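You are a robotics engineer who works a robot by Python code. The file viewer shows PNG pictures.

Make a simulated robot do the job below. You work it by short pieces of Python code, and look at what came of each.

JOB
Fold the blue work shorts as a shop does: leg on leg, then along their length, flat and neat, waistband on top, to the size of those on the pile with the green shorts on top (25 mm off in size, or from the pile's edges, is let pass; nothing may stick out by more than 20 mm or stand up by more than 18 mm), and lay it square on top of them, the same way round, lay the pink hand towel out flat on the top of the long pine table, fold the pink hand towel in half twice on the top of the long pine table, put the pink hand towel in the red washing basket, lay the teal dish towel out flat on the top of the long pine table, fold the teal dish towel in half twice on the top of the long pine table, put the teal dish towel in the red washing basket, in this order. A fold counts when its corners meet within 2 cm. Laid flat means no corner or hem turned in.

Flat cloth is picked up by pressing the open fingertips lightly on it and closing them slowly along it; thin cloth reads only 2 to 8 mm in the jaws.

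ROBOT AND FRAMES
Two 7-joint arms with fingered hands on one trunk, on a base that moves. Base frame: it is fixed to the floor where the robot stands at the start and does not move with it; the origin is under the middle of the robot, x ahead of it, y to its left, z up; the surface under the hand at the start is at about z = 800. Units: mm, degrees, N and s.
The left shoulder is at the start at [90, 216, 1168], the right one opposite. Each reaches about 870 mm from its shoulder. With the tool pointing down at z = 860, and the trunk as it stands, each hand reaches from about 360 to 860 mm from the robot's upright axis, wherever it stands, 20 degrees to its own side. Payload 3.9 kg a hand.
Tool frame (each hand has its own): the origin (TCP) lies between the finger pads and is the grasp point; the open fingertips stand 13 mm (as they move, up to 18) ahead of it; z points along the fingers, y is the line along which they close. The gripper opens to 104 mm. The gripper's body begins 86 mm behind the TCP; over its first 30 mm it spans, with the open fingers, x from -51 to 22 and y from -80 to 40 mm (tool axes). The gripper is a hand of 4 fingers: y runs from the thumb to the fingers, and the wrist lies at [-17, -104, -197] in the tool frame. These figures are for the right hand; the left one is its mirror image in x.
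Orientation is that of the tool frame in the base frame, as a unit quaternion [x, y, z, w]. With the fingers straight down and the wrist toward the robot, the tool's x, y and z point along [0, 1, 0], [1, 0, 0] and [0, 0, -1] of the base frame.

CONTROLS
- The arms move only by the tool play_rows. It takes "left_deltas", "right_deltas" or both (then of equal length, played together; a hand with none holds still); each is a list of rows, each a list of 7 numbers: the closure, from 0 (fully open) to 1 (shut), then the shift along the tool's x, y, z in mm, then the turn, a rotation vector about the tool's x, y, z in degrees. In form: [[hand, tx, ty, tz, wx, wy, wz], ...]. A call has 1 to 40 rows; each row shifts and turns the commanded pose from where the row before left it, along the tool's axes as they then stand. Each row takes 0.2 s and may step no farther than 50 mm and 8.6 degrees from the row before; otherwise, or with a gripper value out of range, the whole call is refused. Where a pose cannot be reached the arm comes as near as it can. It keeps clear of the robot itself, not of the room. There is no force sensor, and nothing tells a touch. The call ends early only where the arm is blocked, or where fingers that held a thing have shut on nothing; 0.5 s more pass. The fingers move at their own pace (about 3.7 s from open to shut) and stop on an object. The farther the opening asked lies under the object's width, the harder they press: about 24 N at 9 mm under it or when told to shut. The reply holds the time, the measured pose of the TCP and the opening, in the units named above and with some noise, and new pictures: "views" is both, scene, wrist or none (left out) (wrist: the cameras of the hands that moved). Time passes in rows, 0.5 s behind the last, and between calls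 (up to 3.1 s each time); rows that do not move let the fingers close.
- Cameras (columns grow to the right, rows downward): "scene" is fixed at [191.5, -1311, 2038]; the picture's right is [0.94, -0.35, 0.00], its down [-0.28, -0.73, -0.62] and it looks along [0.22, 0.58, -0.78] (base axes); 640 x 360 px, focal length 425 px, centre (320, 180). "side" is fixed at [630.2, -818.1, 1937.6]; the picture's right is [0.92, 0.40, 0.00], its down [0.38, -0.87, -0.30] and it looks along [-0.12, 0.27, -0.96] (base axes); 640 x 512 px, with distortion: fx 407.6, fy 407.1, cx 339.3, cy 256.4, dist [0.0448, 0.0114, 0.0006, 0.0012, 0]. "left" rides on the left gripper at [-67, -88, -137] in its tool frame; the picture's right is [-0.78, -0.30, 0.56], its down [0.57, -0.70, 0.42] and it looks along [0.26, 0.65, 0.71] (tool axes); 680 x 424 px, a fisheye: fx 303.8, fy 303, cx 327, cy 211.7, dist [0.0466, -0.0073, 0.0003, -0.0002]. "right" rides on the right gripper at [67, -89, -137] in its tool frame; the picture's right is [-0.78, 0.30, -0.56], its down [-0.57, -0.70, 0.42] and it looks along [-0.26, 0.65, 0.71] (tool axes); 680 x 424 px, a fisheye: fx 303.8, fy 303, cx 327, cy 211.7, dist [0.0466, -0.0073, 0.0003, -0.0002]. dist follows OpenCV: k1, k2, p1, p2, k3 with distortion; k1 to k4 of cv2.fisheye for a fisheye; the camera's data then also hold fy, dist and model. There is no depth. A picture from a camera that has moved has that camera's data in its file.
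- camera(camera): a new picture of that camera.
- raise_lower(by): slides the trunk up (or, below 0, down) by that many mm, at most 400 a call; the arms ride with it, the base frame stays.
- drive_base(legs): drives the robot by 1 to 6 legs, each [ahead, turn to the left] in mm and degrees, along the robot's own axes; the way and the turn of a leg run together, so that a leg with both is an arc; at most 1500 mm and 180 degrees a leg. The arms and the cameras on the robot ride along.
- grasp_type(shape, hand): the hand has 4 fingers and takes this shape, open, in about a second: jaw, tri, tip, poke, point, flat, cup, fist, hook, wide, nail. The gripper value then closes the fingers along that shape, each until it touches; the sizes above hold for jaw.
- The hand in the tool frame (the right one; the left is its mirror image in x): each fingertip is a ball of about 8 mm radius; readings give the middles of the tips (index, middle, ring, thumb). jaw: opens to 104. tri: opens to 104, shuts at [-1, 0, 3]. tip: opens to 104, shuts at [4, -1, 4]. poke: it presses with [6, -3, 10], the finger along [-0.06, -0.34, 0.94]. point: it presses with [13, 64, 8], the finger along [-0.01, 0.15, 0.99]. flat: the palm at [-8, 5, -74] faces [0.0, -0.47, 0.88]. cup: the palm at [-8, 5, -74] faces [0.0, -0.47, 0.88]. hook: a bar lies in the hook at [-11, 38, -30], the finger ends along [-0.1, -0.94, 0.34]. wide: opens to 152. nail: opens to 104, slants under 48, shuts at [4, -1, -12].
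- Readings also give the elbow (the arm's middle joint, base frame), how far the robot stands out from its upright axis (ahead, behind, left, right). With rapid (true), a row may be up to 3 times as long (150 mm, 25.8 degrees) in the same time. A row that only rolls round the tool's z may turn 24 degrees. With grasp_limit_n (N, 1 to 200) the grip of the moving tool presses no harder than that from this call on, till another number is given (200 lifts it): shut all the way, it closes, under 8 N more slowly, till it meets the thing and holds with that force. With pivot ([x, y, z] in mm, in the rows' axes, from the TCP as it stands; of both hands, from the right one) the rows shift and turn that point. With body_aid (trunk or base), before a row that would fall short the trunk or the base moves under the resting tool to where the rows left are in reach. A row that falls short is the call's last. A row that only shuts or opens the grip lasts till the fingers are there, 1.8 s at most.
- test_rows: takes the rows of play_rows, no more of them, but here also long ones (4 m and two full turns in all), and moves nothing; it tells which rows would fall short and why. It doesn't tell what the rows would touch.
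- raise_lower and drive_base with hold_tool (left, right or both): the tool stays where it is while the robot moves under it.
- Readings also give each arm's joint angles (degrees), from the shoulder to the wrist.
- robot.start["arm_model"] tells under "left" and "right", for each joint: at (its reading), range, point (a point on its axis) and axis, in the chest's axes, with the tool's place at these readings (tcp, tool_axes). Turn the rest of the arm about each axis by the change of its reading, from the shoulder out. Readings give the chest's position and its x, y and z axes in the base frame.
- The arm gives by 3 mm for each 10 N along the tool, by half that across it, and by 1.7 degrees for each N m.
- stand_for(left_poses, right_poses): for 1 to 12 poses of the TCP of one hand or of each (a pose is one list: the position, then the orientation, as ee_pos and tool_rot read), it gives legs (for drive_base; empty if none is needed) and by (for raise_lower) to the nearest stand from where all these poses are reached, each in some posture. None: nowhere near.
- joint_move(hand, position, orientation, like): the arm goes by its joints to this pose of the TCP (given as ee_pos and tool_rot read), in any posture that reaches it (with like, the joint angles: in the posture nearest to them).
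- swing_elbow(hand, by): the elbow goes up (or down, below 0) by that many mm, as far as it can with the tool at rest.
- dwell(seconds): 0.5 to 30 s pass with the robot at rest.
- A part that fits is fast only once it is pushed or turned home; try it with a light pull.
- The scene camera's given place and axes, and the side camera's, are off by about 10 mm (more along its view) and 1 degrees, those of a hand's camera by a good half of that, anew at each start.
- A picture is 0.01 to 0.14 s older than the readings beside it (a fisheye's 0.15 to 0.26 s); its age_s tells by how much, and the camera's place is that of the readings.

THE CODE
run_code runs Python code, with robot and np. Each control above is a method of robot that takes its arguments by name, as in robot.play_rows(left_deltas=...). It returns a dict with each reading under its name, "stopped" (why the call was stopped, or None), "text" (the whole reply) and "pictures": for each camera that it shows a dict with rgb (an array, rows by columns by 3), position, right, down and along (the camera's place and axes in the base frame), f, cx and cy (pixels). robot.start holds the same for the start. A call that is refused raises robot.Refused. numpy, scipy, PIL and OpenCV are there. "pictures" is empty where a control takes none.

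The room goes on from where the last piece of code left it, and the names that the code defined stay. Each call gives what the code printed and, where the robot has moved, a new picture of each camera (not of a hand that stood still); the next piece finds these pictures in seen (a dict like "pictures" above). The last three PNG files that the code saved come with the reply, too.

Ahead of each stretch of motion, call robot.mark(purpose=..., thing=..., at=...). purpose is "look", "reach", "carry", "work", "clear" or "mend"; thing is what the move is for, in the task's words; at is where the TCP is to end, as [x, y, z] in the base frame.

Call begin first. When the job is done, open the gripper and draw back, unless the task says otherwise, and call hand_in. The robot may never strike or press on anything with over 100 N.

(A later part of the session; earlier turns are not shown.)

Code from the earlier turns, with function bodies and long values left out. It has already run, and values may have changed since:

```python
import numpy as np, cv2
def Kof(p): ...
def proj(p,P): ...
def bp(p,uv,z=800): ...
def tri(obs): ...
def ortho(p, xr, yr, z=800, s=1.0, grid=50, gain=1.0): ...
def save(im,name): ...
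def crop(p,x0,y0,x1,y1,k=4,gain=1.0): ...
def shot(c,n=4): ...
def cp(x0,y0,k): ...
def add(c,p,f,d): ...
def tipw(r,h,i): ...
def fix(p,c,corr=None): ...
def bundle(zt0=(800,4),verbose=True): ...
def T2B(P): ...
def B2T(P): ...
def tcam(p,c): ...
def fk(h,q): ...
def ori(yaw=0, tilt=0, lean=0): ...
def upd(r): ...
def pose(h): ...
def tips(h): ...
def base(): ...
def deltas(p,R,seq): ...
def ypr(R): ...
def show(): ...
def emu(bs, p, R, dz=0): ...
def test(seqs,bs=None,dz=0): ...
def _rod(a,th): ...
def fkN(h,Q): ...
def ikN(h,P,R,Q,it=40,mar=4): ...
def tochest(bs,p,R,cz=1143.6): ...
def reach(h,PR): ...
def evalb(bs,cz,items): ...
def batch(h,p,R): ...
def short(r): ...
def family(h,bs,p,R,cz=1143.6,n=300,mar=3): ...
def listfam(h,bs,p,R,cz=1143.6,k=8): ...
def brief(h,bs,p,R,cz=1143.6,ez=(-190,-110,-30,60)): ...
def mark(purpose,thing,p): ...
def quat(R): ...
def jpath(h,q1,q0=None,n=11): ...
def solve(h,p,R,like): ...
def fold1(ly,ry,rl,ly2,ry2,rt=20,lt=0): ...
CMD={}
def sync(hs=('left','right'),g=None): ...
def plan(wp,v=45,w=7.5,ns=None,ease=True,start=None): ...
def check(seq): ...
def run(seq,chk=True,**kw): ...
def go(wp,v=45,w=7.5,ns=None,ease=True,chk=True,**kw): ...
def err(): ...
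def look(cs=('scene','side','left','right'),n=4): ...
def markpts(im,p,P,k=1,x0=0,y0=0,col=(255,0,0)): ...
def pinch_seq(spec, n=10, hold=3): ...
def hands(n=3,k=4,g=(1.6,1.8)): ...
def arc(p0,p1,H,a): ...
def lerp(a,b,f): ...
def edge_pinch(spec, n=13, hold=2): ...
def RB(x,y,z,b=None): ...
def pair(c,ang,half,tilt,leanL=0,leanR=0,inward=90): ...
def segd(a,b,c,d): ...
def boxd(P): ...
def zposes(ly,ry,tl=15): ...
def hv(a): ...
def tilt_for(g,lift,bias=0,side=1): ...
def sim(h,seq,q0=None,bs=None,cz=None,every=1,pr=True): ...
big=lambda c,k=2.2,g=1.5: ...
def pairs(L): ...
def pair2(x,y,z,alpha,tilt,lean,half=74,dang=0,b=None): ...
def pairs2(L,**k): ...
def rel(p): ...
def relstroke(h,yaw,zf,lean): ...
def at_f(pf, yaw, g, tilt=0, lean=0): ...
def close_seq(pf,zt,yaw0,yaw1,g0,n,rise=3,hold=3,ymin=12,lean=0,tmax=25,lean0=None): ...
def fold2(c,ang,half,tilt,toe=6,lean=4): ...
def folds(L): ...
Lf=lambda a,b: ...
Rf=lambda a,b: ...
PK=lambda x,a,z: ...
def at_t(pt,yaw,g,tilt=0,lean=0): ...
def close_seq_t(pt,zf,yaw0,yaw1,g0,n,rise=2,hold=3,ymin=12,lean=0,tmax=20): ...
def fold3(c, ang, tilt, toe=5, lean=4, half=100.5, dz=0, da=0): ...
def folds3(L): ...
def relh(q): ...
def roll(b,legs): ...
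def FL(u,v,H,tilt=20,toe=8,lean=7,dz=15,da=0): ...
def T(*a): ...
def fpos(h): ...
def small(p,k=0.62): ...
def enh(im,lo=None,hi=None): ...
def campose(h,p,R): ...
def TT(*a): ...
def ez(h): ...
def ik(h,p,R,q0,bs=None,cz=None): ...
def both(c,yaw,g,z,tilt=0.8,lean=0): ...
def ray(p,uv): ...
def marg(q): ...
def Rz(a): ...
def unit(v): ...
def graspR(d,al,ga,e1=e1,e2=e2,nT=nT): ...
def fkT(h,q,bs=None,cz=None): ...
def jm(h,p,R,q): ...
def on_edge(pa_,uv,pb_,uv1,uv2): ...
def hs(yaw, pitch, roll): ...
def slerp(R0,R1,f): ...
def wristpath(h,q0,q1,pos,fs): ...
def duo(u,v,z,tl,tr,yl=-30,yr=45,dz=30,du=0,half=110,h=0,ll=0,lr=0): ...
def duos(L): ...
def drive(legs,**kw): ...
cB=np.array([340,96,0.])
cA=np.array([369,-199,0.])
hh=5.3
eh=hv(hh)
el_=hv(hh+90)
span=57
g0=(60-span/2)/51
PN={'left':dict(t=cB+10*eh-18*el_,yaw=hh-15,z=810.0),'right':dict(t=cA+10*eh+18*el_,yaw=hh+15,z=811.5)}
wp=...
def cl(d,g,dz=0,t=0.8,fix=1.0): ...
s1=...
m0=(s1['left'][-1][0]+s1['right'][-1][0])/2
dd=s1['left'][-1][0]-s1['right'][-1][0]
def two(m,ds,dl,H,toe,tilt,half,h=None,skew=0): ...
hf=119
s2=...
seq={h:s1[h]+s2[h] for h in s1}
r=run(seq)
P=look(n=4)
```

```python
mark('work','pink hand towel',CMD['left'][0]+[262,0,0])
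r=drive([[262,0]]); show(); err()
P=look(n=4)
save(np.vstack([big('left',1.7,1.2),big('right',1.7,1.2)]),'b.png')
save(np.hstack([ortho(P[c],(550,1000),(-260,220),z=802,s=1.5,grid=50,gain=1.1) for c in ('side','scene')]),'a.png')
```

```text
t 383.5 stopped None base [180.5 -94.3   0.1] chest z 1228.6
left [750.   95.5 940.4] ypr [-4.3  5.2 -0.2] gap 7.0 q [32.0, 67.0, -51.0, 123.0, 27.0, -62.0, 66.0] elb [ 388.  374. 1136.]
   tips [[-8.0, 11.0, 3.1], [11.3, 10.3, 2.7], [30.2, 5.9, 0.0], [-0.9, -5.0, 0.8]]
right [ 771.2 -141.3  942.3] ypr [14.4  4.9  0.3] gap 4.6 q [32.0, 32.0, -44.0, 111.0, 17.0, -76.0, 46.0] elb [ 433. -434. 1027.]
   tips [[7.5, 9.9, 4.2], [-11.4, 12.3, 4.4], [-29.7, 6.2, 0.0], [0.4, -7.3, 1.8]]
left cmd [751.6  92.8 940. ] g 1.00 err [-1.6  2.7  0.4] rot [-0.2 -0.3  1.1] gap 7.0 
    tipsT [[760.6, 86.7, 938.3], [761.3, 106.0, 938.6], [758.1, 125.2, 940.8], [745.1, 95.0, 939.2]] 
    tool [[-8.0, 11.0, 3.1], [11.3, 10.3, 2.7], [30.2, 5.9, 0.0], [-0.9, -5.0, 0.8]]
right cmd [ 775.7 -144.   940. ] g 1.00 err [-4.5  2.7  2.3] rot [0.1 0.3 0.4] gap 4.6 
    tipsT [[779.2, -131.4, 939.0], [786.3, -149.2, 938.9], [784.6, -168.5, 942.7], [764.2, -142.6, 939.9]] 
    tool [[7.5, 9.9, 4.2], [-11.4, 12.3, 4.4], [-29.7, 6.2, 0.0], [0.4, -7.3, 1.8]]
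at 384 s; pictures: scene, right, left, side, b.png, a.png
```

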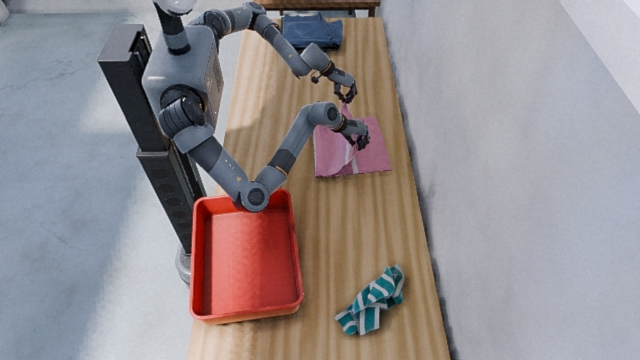

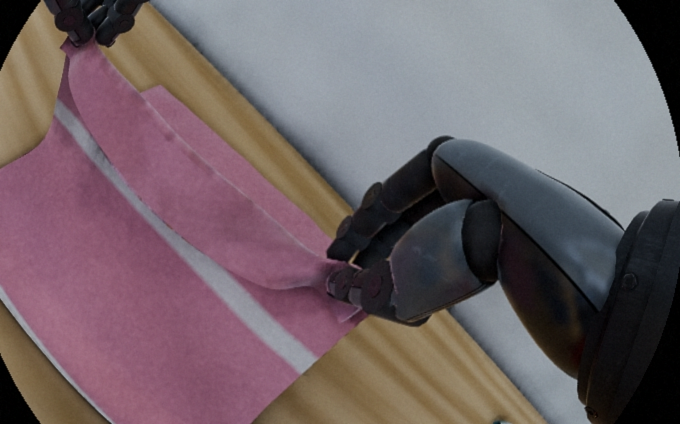

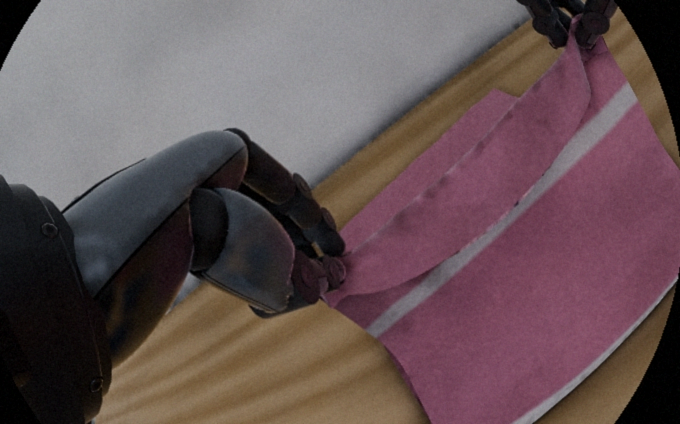

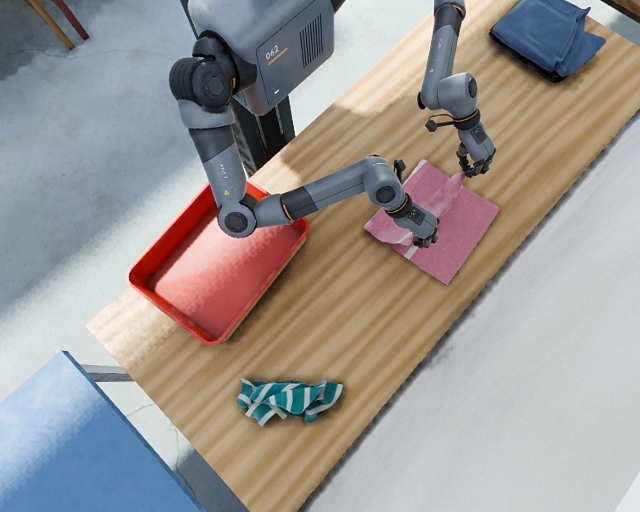

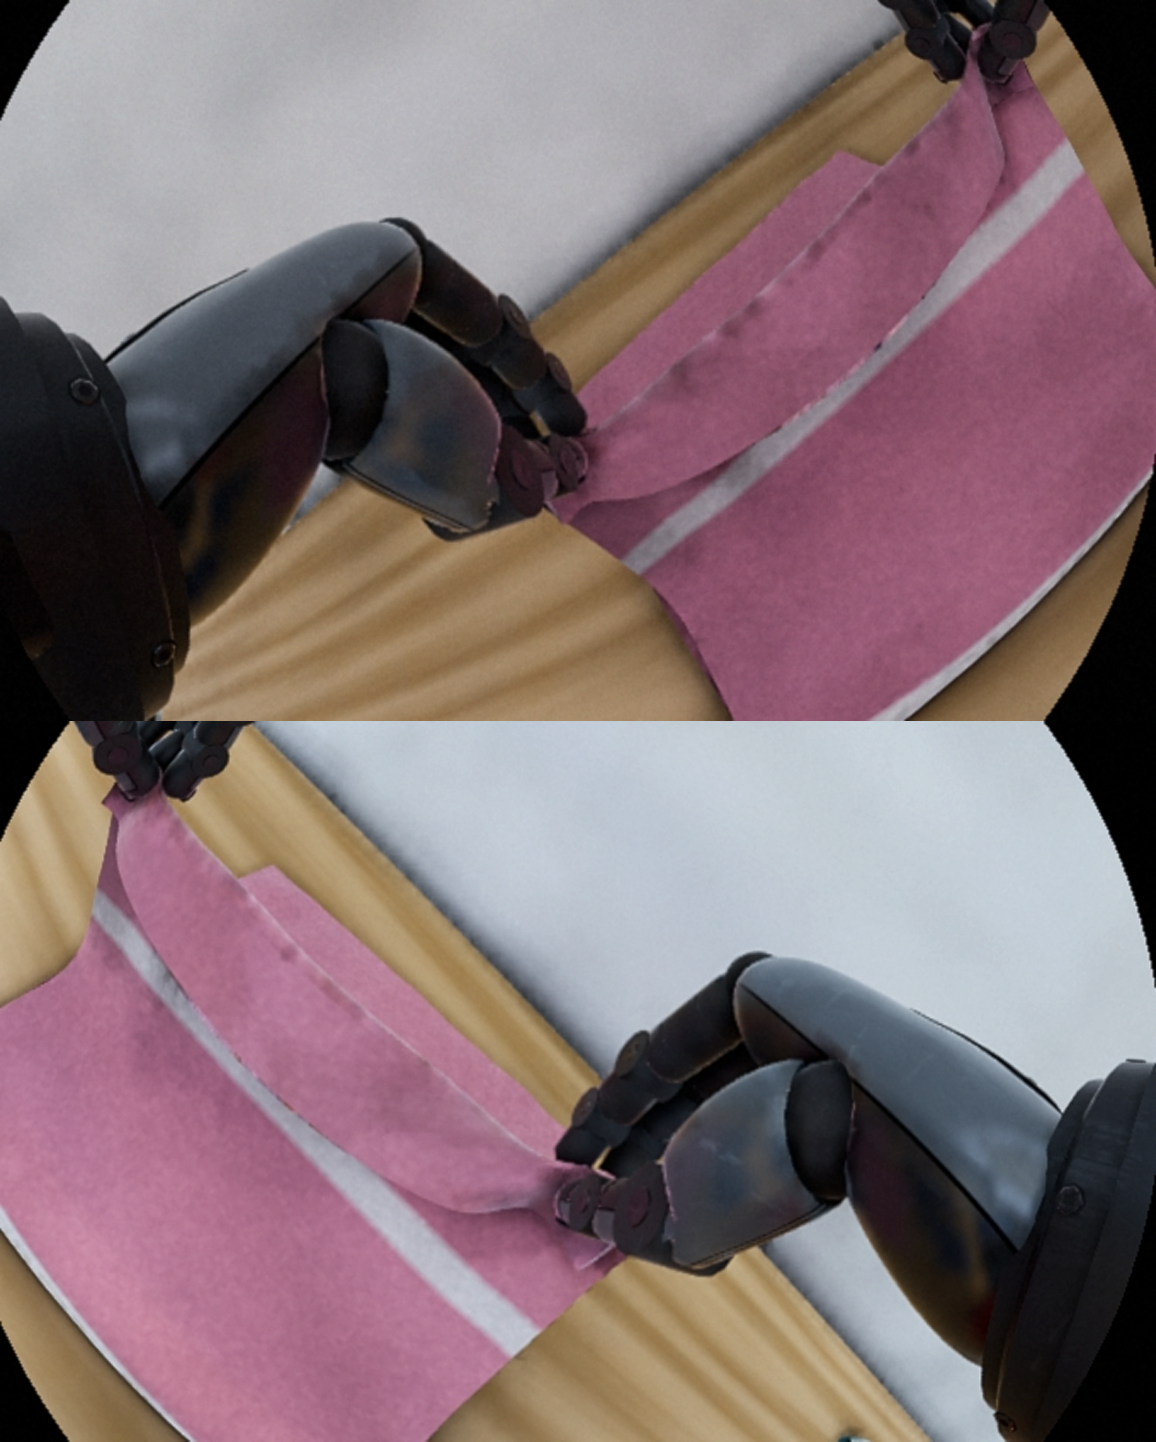

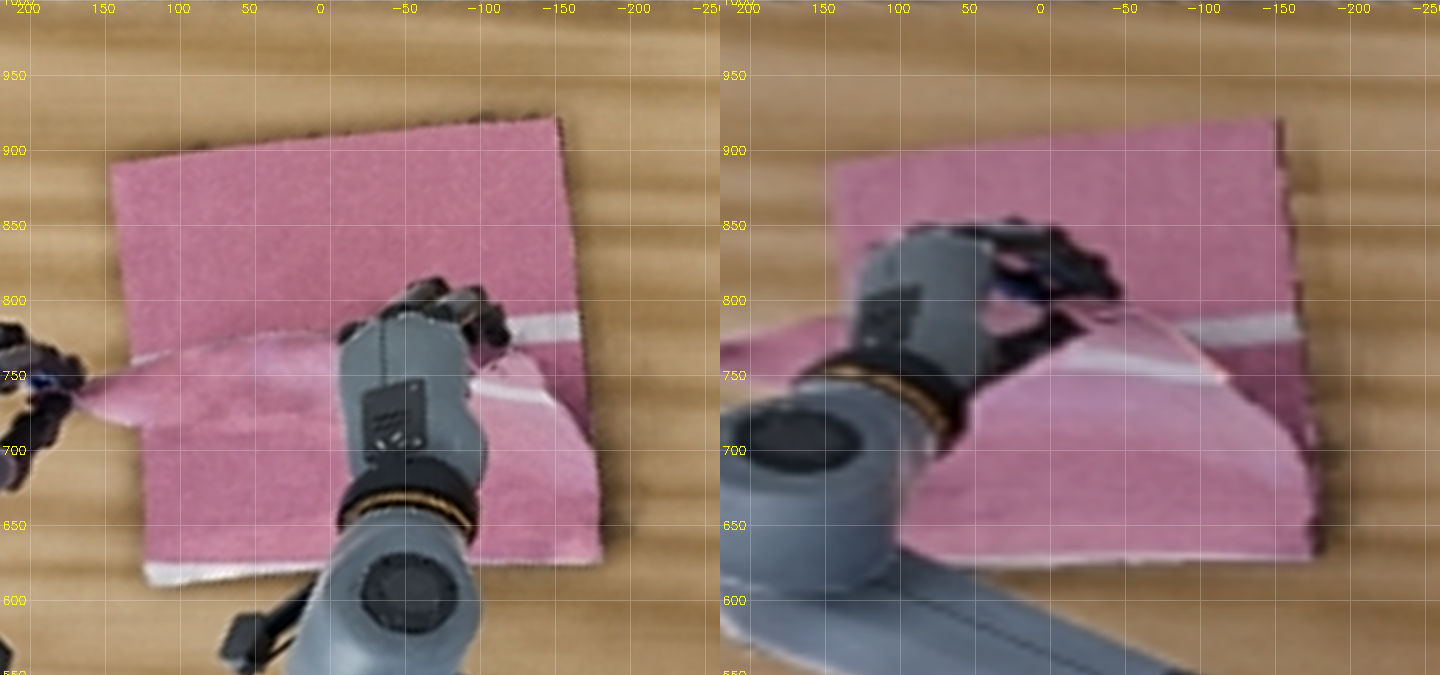

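```python
def resync(hs=('left','right')):
    for h in hs:
        p,R=pose(h)[:2]; c=CMD[h]; CMD[h]=(np.array([p[0],p[1],c[0][2]]),R.copy(),c[2])
resync()
hh=5.7; mt=np.array([848.8,-15.9])
L=[two(mt,-45,-1,97,6,-5,hf),two(mt,-13,0,52,3,-14,hf),two(mt,0,0,27,2,-18,hf)]
seq=plan(duos(L),v=24)
sim('left',seq['left'],every=3); sim('right',seq['right'],every=3)
r=run(seq); err()
P=look(n=4)
save(np.vstack([big('left',1.7,1.6),big('right',1.7,1.6)]),'b.png')
save(np.hstack([ortho(P[c],(580,960),(-220,190),z=806,s=1.3,grid=50,gain=g) for c,g in (('side',1.1),('left',1.7),('right',1.7))]),'a.png')
```

```text
0 [755.  96. 936.] e 0.0 [33, 66, -52, 121, 29, -62, 65] el [ 391.  369. 1134.] wr [ 639.  121. 1124.] box 340.0
3 [793.  97. 897.] e 0.0 [41, 56, -56, 106, 38, -66, 59] el [ 433.  334. 1120.] wr [ 706.  114. 1102.] box 404.0
6 [827. 102. 847.] e 0.0 [48, 46, -59, 85, 48, -67, 52] el [ 473.  288. 1110.] wr [ 775.  116. 1064.] box 473.0
8 [837. 103. 827.] e 0.0 [50, 42, -60, 76, 51, -66, 48] el [ 485.  267. 1107.] wr [ 797.  117. 1046.] box 495.0
0 [ 777. -141.  936.] e 0.0 [33, 31, -44, 108, 18, -75, 45] el [ 435. -430. 1028.] wr [ 667. -187. 1125.] box 357.0
3 [ 816. -140.  897.] e 0.0 [41, 25, -45, 90, 26, -75, 42] el [ 470. -394. 1044.] wr [ 735. -174. 1102.] box 424.0
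6 [ 851. -135.  847.] e 0.0 [50, 16, -47, 65, 34, -72, 38] el [ 502. -340. 1068.] wr [ 803. -159. 1064.] box 492.0
8 [ 861. -134.  827.] e 0.0 [55, 12, -48, 53, 37, -70, 35] el [ 513. -313. 1081.] wr [ 825. -156. 1046.] box 514.0
left cmd [837.  102.5 827. ] g 1.00 err [1.2 0.  0.2] rot [0.1 0.3 0. ] gap 5.5 
    tipsT [[847.6, 95.2, 821.4], [845.3, 114.1, 821.2], [840.6, 132.5, 825.8], [832.9, 100.3, 828.3]] 
    tool [[-8.0, 10.3, 2.7], [11.0, 9.3, 3.3], [29.7, 4.6, 0.1], [-1.9, -5.4, 0.6]]
right cmd [ 860.6 -134.3  827. ] g 1.00 err [ 1.2 -0.8  1.4] rot [-0.  -0.1 -0. ] gap 4.6 
    tipsT [[868.2, -125.8, 822.7], [873.6, -145.0, 820.4], [870.1, -163.7, 827.0], [853.1, -136.1, 829.2]] 
    tool [[8.3, 9.0, 3.1], [-11.4, 12.3, 4.4], [-29.5, 4.6, 0.0], [0.2, -8.6, 2.0]]
at 386 s; pictures: scene, right, left, side, b.png, a.png
```

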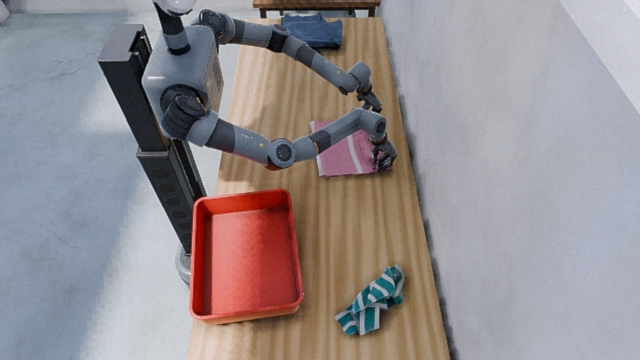

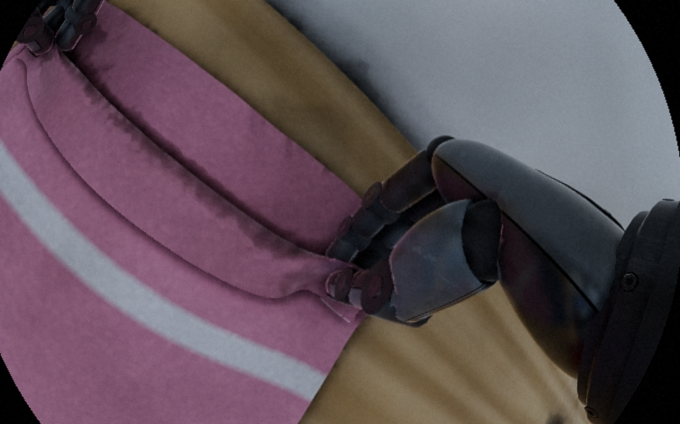

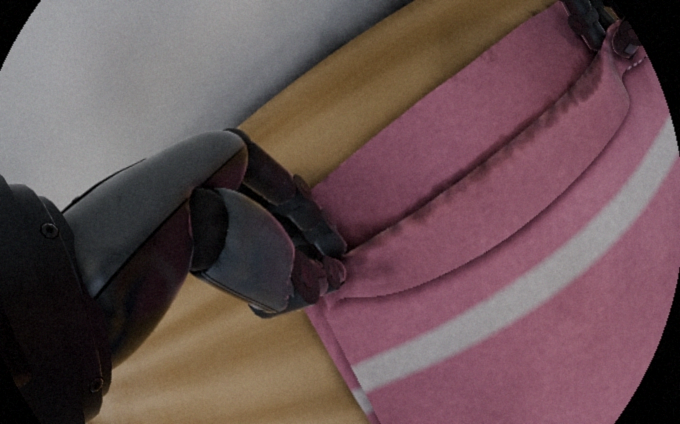

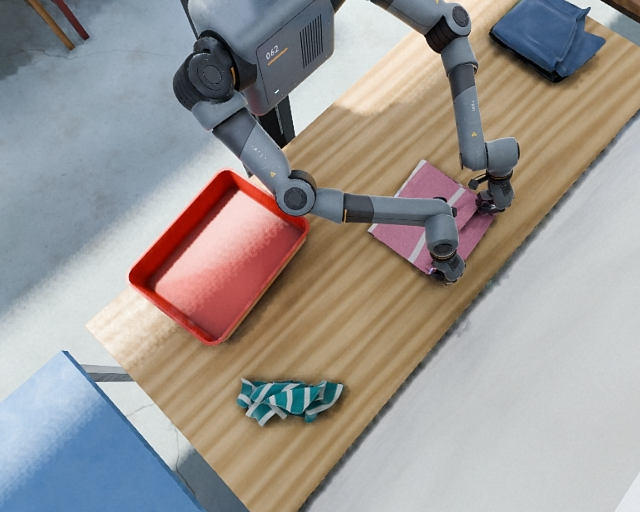

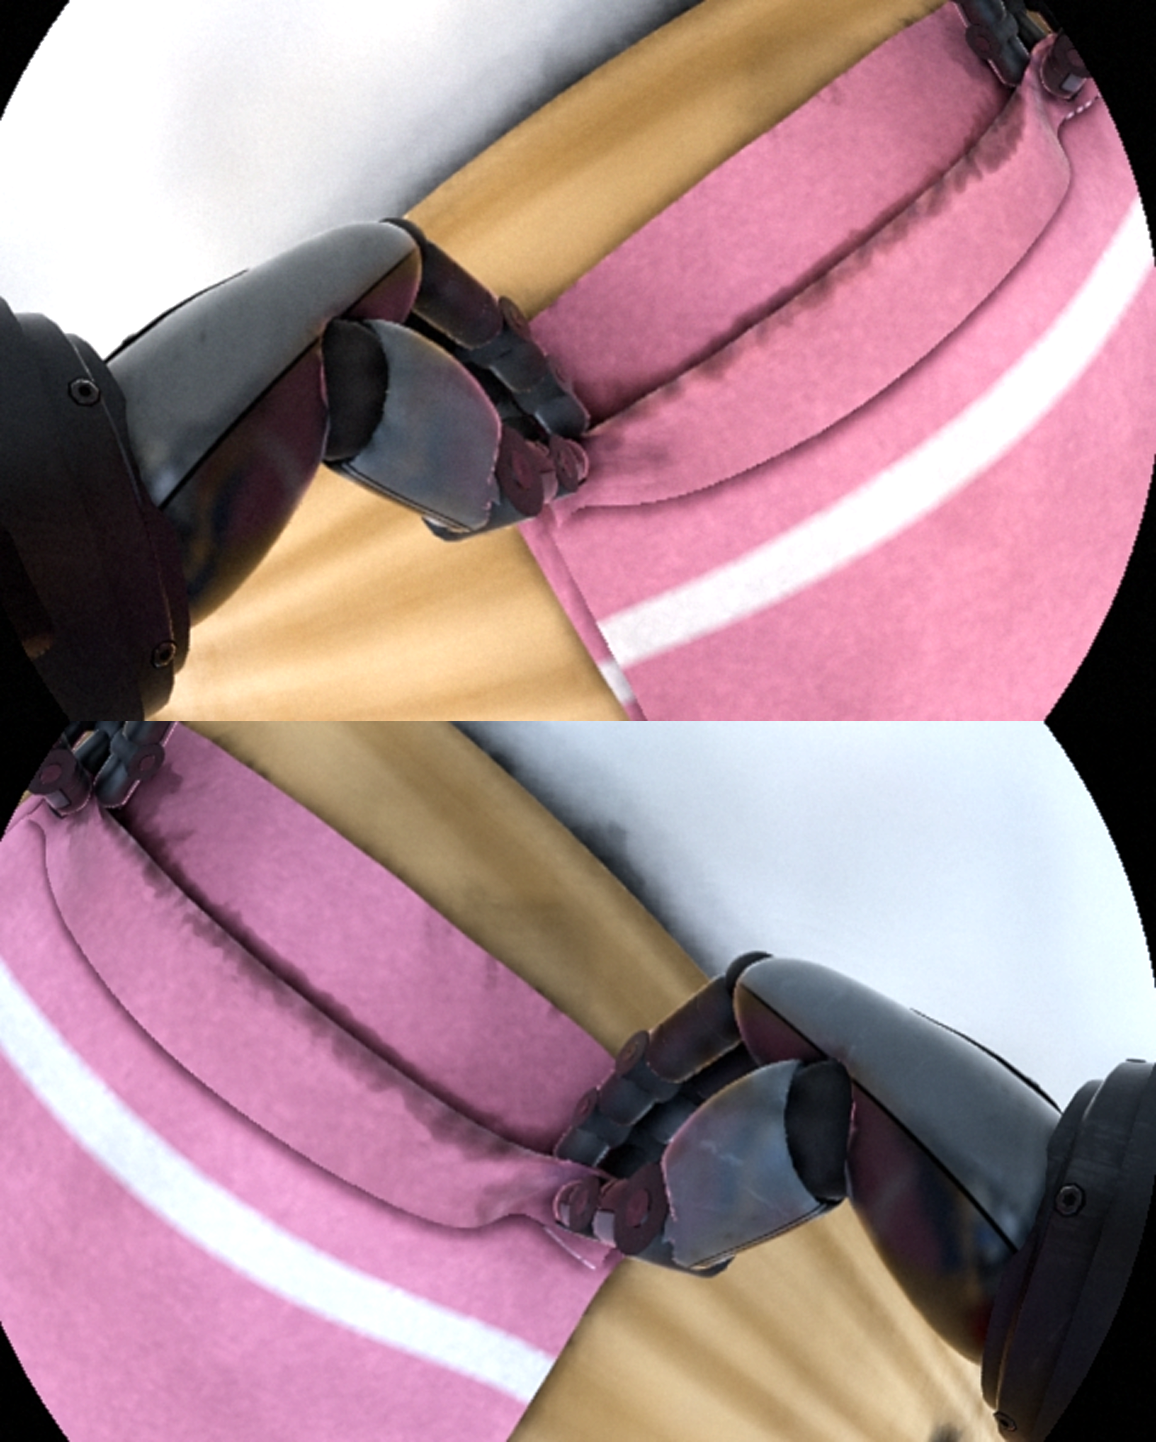

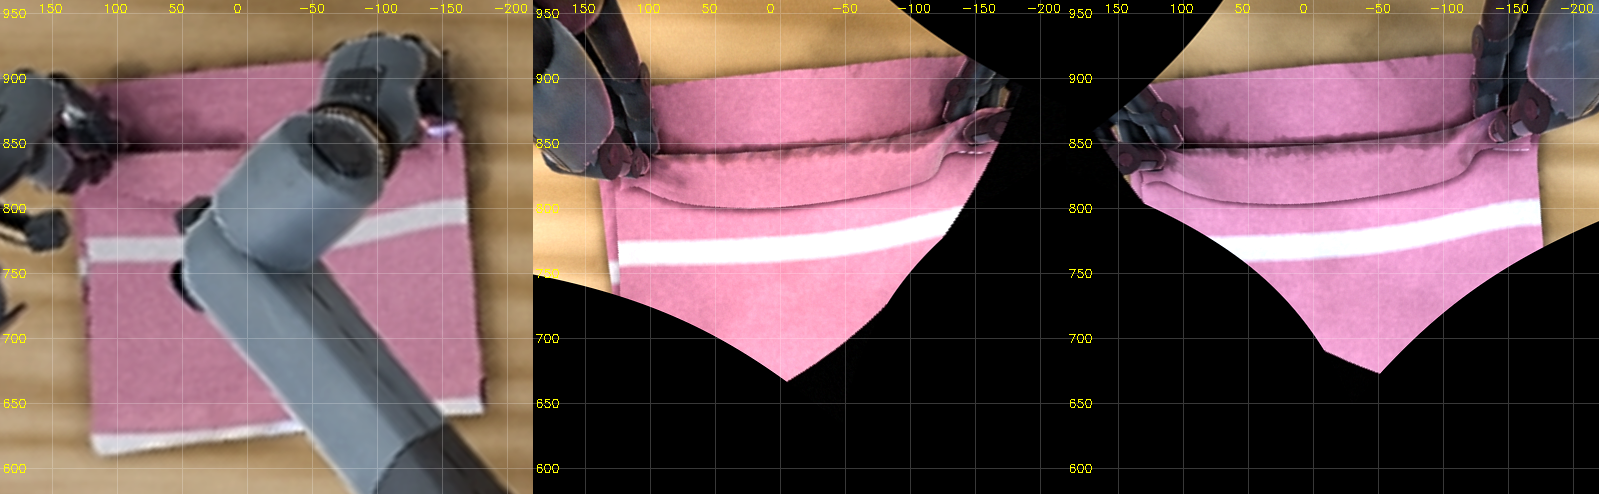

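```python
P=look()
show()
save(ortho(P['side'],(560,1010),(-260,240),803,2.0,50,1.3),'a.png')
save(big('left',1.6,1.3),'b.png')
save(big('right',1.6,1.3),'c.png')
print(tips('left'),tips('right'))
```

```text
t 386.3 stopped None base [180.5 -94.4   0. ] chest z 1228.7
left [838.1 102.6 827.2] ypr [  3.6 -18.1   0.3] gap 5.5 q [49.0, 41.0, -59.0, 76.0, 50.0, -67.0, 48.0] elb [ 487.  268. 1104.]
   tips [[-8.0, 10.3, 2.7], [11.0, 9.3, 3.3], [29.7, 4.6, 0.1], [-1.9, -5.4, 0.6]]
right [ 861.8 -135.1  828.4] ypr [  7.8 -18.   -0.1] gap 4.6 q [54.0, 12.0, -47.0, 54.0, 36.0, -70.0, 35.0] elb [ 513. -315. 1078.]
   tips [[8.3, 9.0, 3.1], [-11.4, 12.3, 4.4], [-29.5, 4.6, 0.0], [0.2, -8.6, 2.0]]
[[847.6  95.2 821.4]
 [845.3 114.1 821.2]
 [840.6 132.5 825.8]
 [832.9 100.3 828.3]] [[ 868.2 -125.8  822.7]
 [ 873.6 -145.   820.4]
 [ 870.1 -163.7  827. ]
 [ 853.1 -136.1  829.2]]
at 386 s; pictures: a.png, b.png, c.png
```

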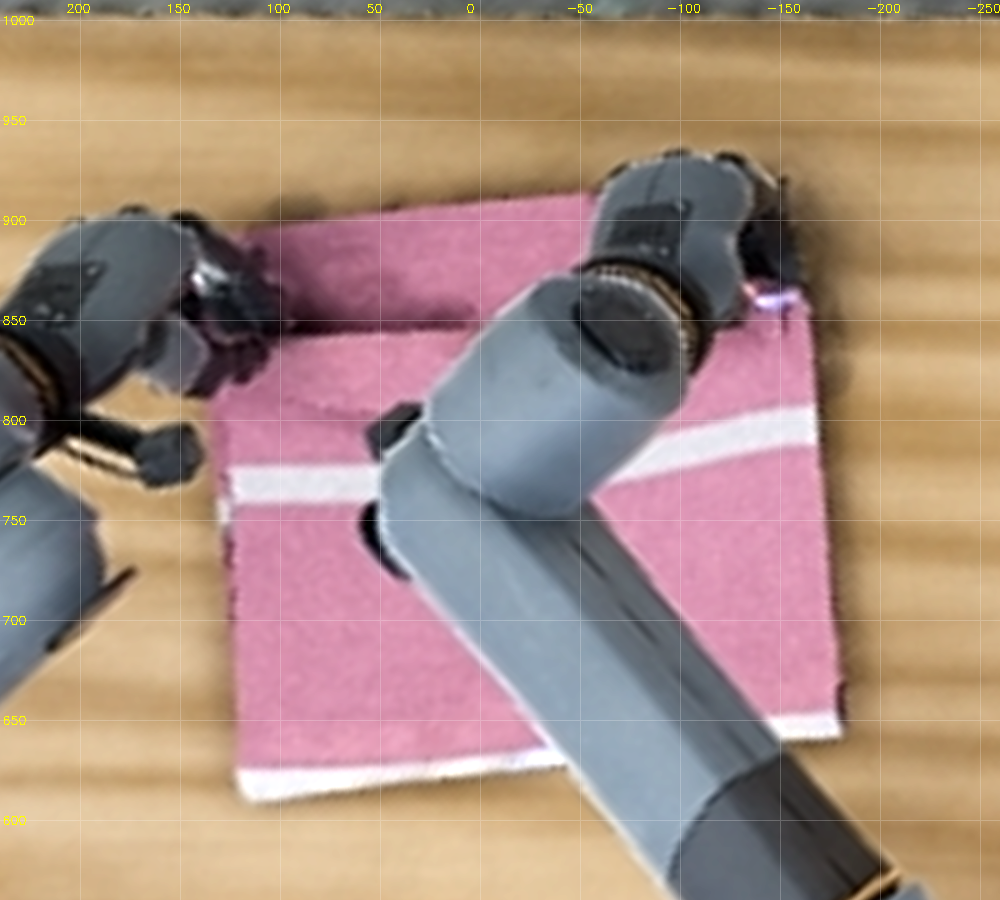

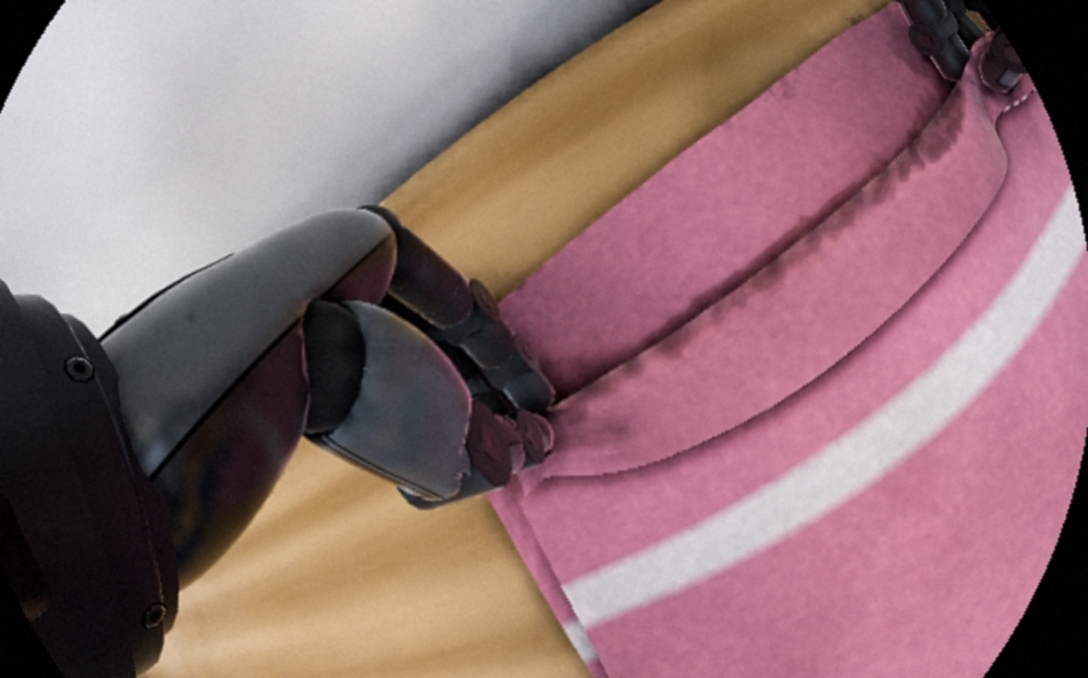

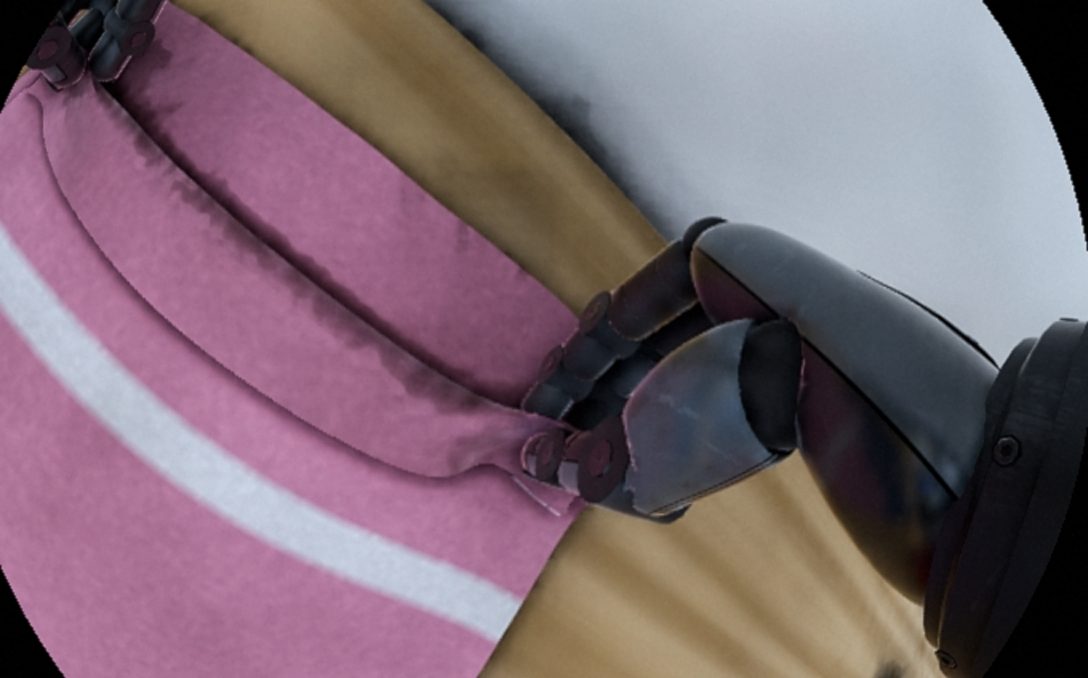

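```python
pl,pr_=CMD['left'][0].copy(),CMD['right'][0].copy()
wp={'left':[(pl+hv(3.7)*3,ori(3.7,-17,0),0.82),(pl+hv(3.7)*2+[0,0,2],ori(3.7,4,0),0.3)],
    'right':[(pr_+hv(7.7)*2,ori(7.7,-16,0),0.82),(pr_+hv(7.7)*2+[0,0,2],ori(7.7,4,0),0.3)]}
seq=plan(wp,ns=[4,10],ease=False)
for h in seq: print(h,len(seq[h]),[round(a[2],2) for a in seq[h]])
mark('clear','pink hand towel',wp['right'][-1][0])
r=run(seq)
show()
P=look()
save(ortho(P['side'],(560,1010),(-260,240),803,2.0,50,1.3),'a.png')
save(big('left',1.6,1.3),'b.png')
save(big('right',1.6,1.3),'c.png')
print(tips('left'),tips('right'))
```

```text
left 14 [np.float64(0.96), np.float64(0.91), np.float64(0.86), np.float64(0.82), np.float64(0.77), np.float64(0.72), np.float64(0.66), np.float64(0.61), np.float64(0.56), np.float64(0.51), np.float64(0.46), np.float64(0.4), np.float64(0.35), np.float64(0.3)]
right 14 [np.float64(0.96), np.float64(0.91), np.float64(0.86), np.float64(0.82), np.float64(0.77), np.float64(0.72), np.float64(0.66), np.float64(0.61), np.float64(0.56), np.float64(0.51), np.float64(0.46), np.float64(0.4), np.float64(0.35), np.float64(0.3)]
t 389.7 stopped None base [180.5 -94.4   0. ] chest z 1228.6
left [840.4 102.7 828.8] ypr [ 3.5  4.  -0. ] gap 74.5 q [38.0, 48.0, -59.0, 91.0, 20.0, -54.0, 68.0] elb [ 438.  307. 1080.]
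   tips [[-10.4, 43.2, 4.3], [11.3, 43.6, 4.8], [32.7, 43.9, -0.3], [1.0, -44.9, 2.9]]
right [ 864.3 -134.2  830.4] ypr [7.5 4.  0.2] gap 75.1 q [40.0, 20.0, -50.0, 75.0, 13.0, -57.0, 51.0] elb [ 467. -372. 1030.]
   tips [[10.5, 45.1, 3.6], [-10.5, 43.8, 4.1], [-33.9, 44.2, -0.2], [-1.1, -45.1, 2.5]]
[[884.4  95.  827.5]
 [883.5 116.7 827.1]
 [882.1 138.  832.2]
 [795.8 101.  822.8]] [[ 907.8 -117.9  830. ]
 [ 909.2 -138.9  829.3]
 [ 912.4 -162.1  833.6]
 [ 820.  -141.1  824.8]]
at 390 s; pictures: scene, right, left, side, a.png, b.png, c.png
```

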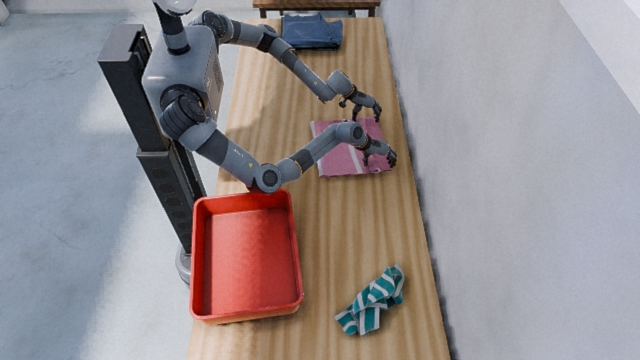

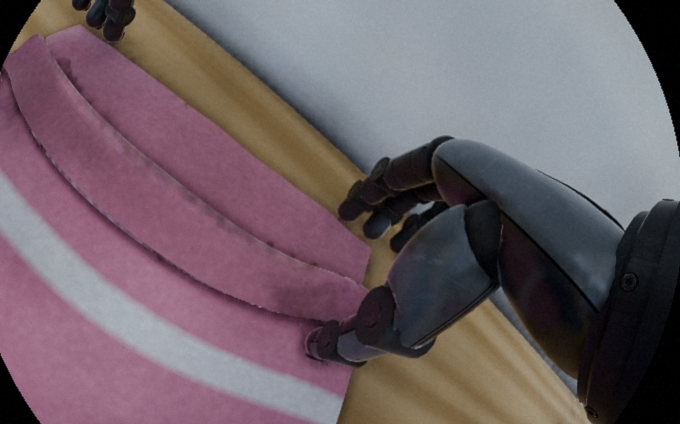

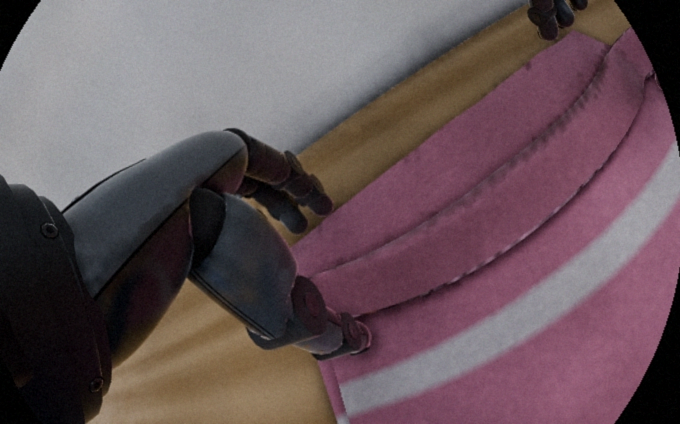

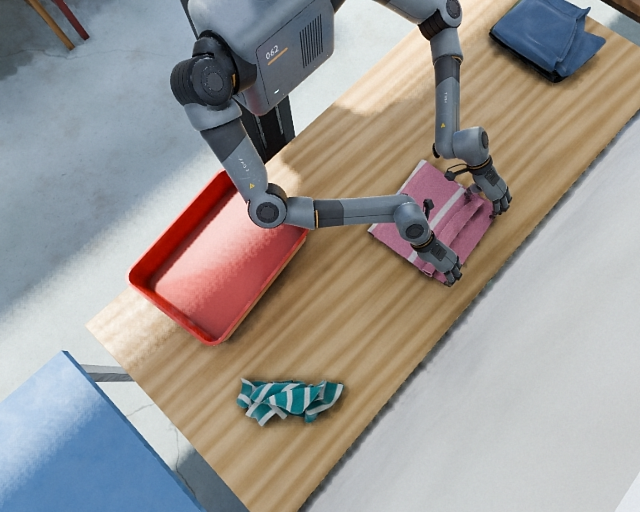

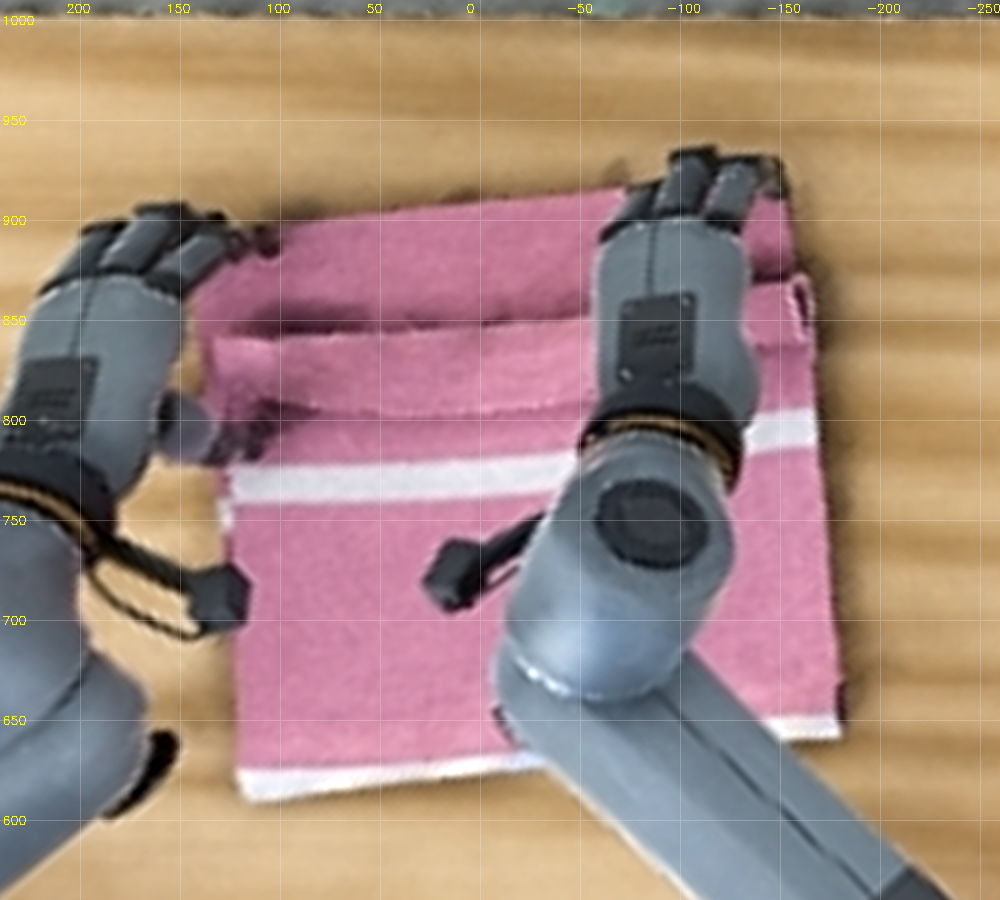

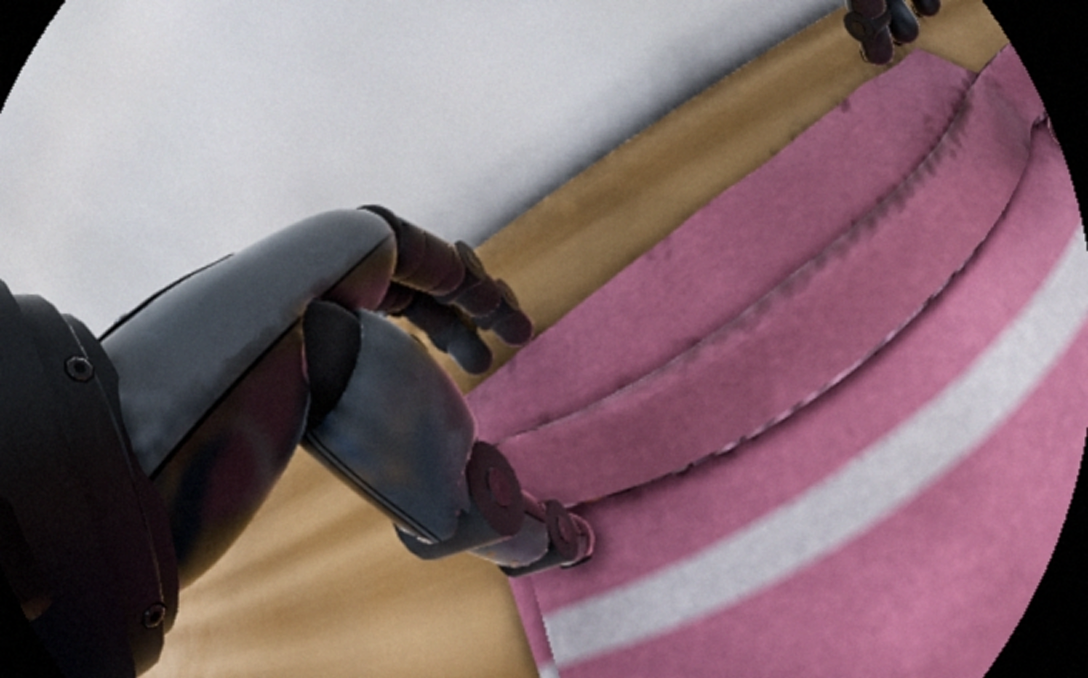

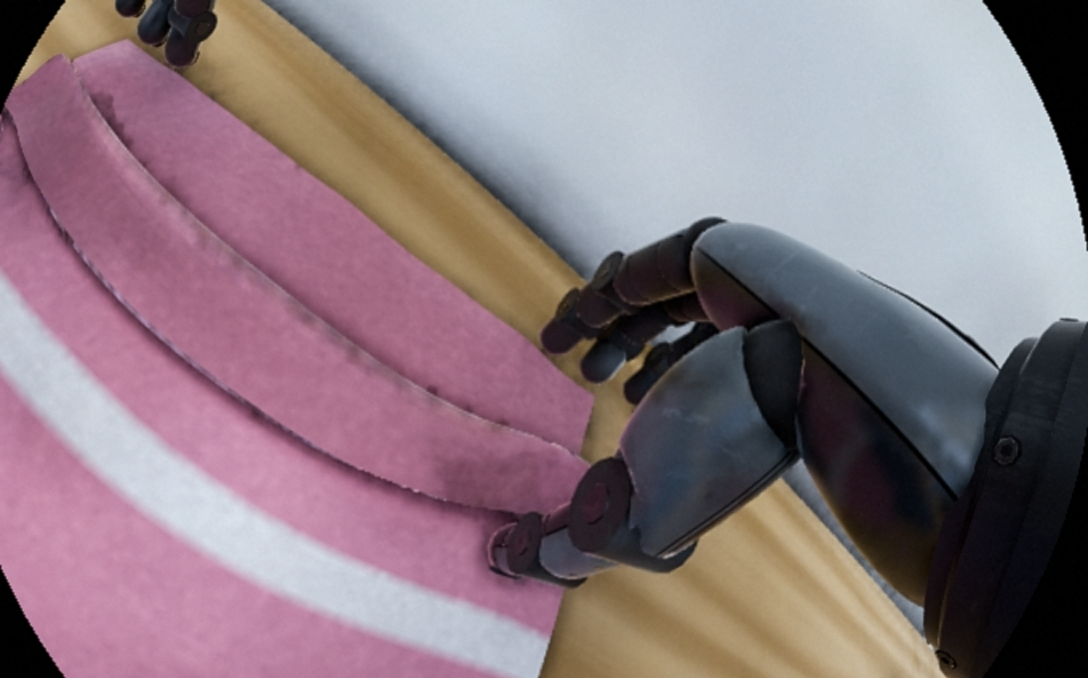

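```python
d=hv(5.7)
tl=np.array([794.5,101,814.3]); tr_=np.array([819,-140.5,815.3])
wp={'left':[at_t(tl,3.7,0.36,10),at_t(tl+d*66,3.7,0.55,14)],
    'right':[at_t(tr_,7.7,0.36,10),at_t(tr_+d*66,7.7,0.55,14)]}
seq=plan(wp,ns=[2,8],ease=False)
mark('work','pink hand towel',wp['right'][-1][0])
r=run(seq)
show(); err()
P=look()
save(ortho(P['side'],(560,1010),(-260,240),803,2.0,50,1.3),'a.png')
save(big('left',1.6,1.3),'b.png')
save(big('right',1.6,1.3),'c.png')
print(tips('left'),tips('right'))
```

```text
t 392.2 stopped None base [180.5 -94.4   0. ] chest z 1228.4
left [892.  108.9 825. ] ypr [ 3.5 13.5 -0.2] gap 47.3 q [38.0, 42.0, -59.0, 78.0, 7.0, -43.0, 73.0] elb [ 447.  283. 1067.]
   tips [[-10.0, 31.2, 3.8], [10.8, 32.3, 4.0], [31.9, 31.8, -1.0], [-0.4, -31.9, 2.9]]
right [ 916.2 -130.5  828.3] ypr [ 7.9 14.  -0.1] gap 46.4 q [42.0, 16.0, -50.0, 62.0, 2.0, -43.0, 56.0] elb [ 476. -347. 1034.]
   tips [[10.1, 30.5, 4.8], [-11.0, 31.6, 4.1], [-32.0, 30.9, -0.5], [-0.3, -32.5, 2.5]]
left cmd [890.3 109.5 825.1] g 0.55 err [ 1.7 -0.6 -0.1] rot [ 0.5 -0.3  0.1] gap 47.3 
    tipsT [[923.8, 100.9, 828.6], [923.6, 121.7, 828.6], [920.7, 142.7, 833.3], [861.8, 106.6, 814.7]] 
    tool [[-10.0, 31.2, 3.8], [10.8, 32.3, 4.0], [31.9, 31.8, -1.0], [-0.4, -31.9, 2.9]]
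right cmd [ 914.6 -129.9  826.1] g 0.55 err [ 1.6 -0.6  2.2] rot [ 0.  -0.1 -0.2] gap 46.4 
    tipsT [[945.3, -116.3, 831.0], [949.1, -137.1, 832.0], [950.2, -158.1, 836.3], [885.6, -135.1, 818.0]] 
    tool [[10.1, 30.5, 4.8], [-11.0, 31.6, 4.1], [-32.0, 30.9, -0.5], [-0.3, -32.5, 2.5]]
[[923.8 100.9 828.6]
 [923.6 121.7 828.6]
 [920.7 142.7 833.3]
 [861.8 106.6 814.7]] [[ 945.3 -116.3  831. ]
 [ 949.1 -137.1  832. ]
 [ 950.2 -158.1  836.3]
 [ 885.6 -135.1  818. ]]
at 392 s; pictures: scene, right, left, side, a.png, b.png, c.png
```

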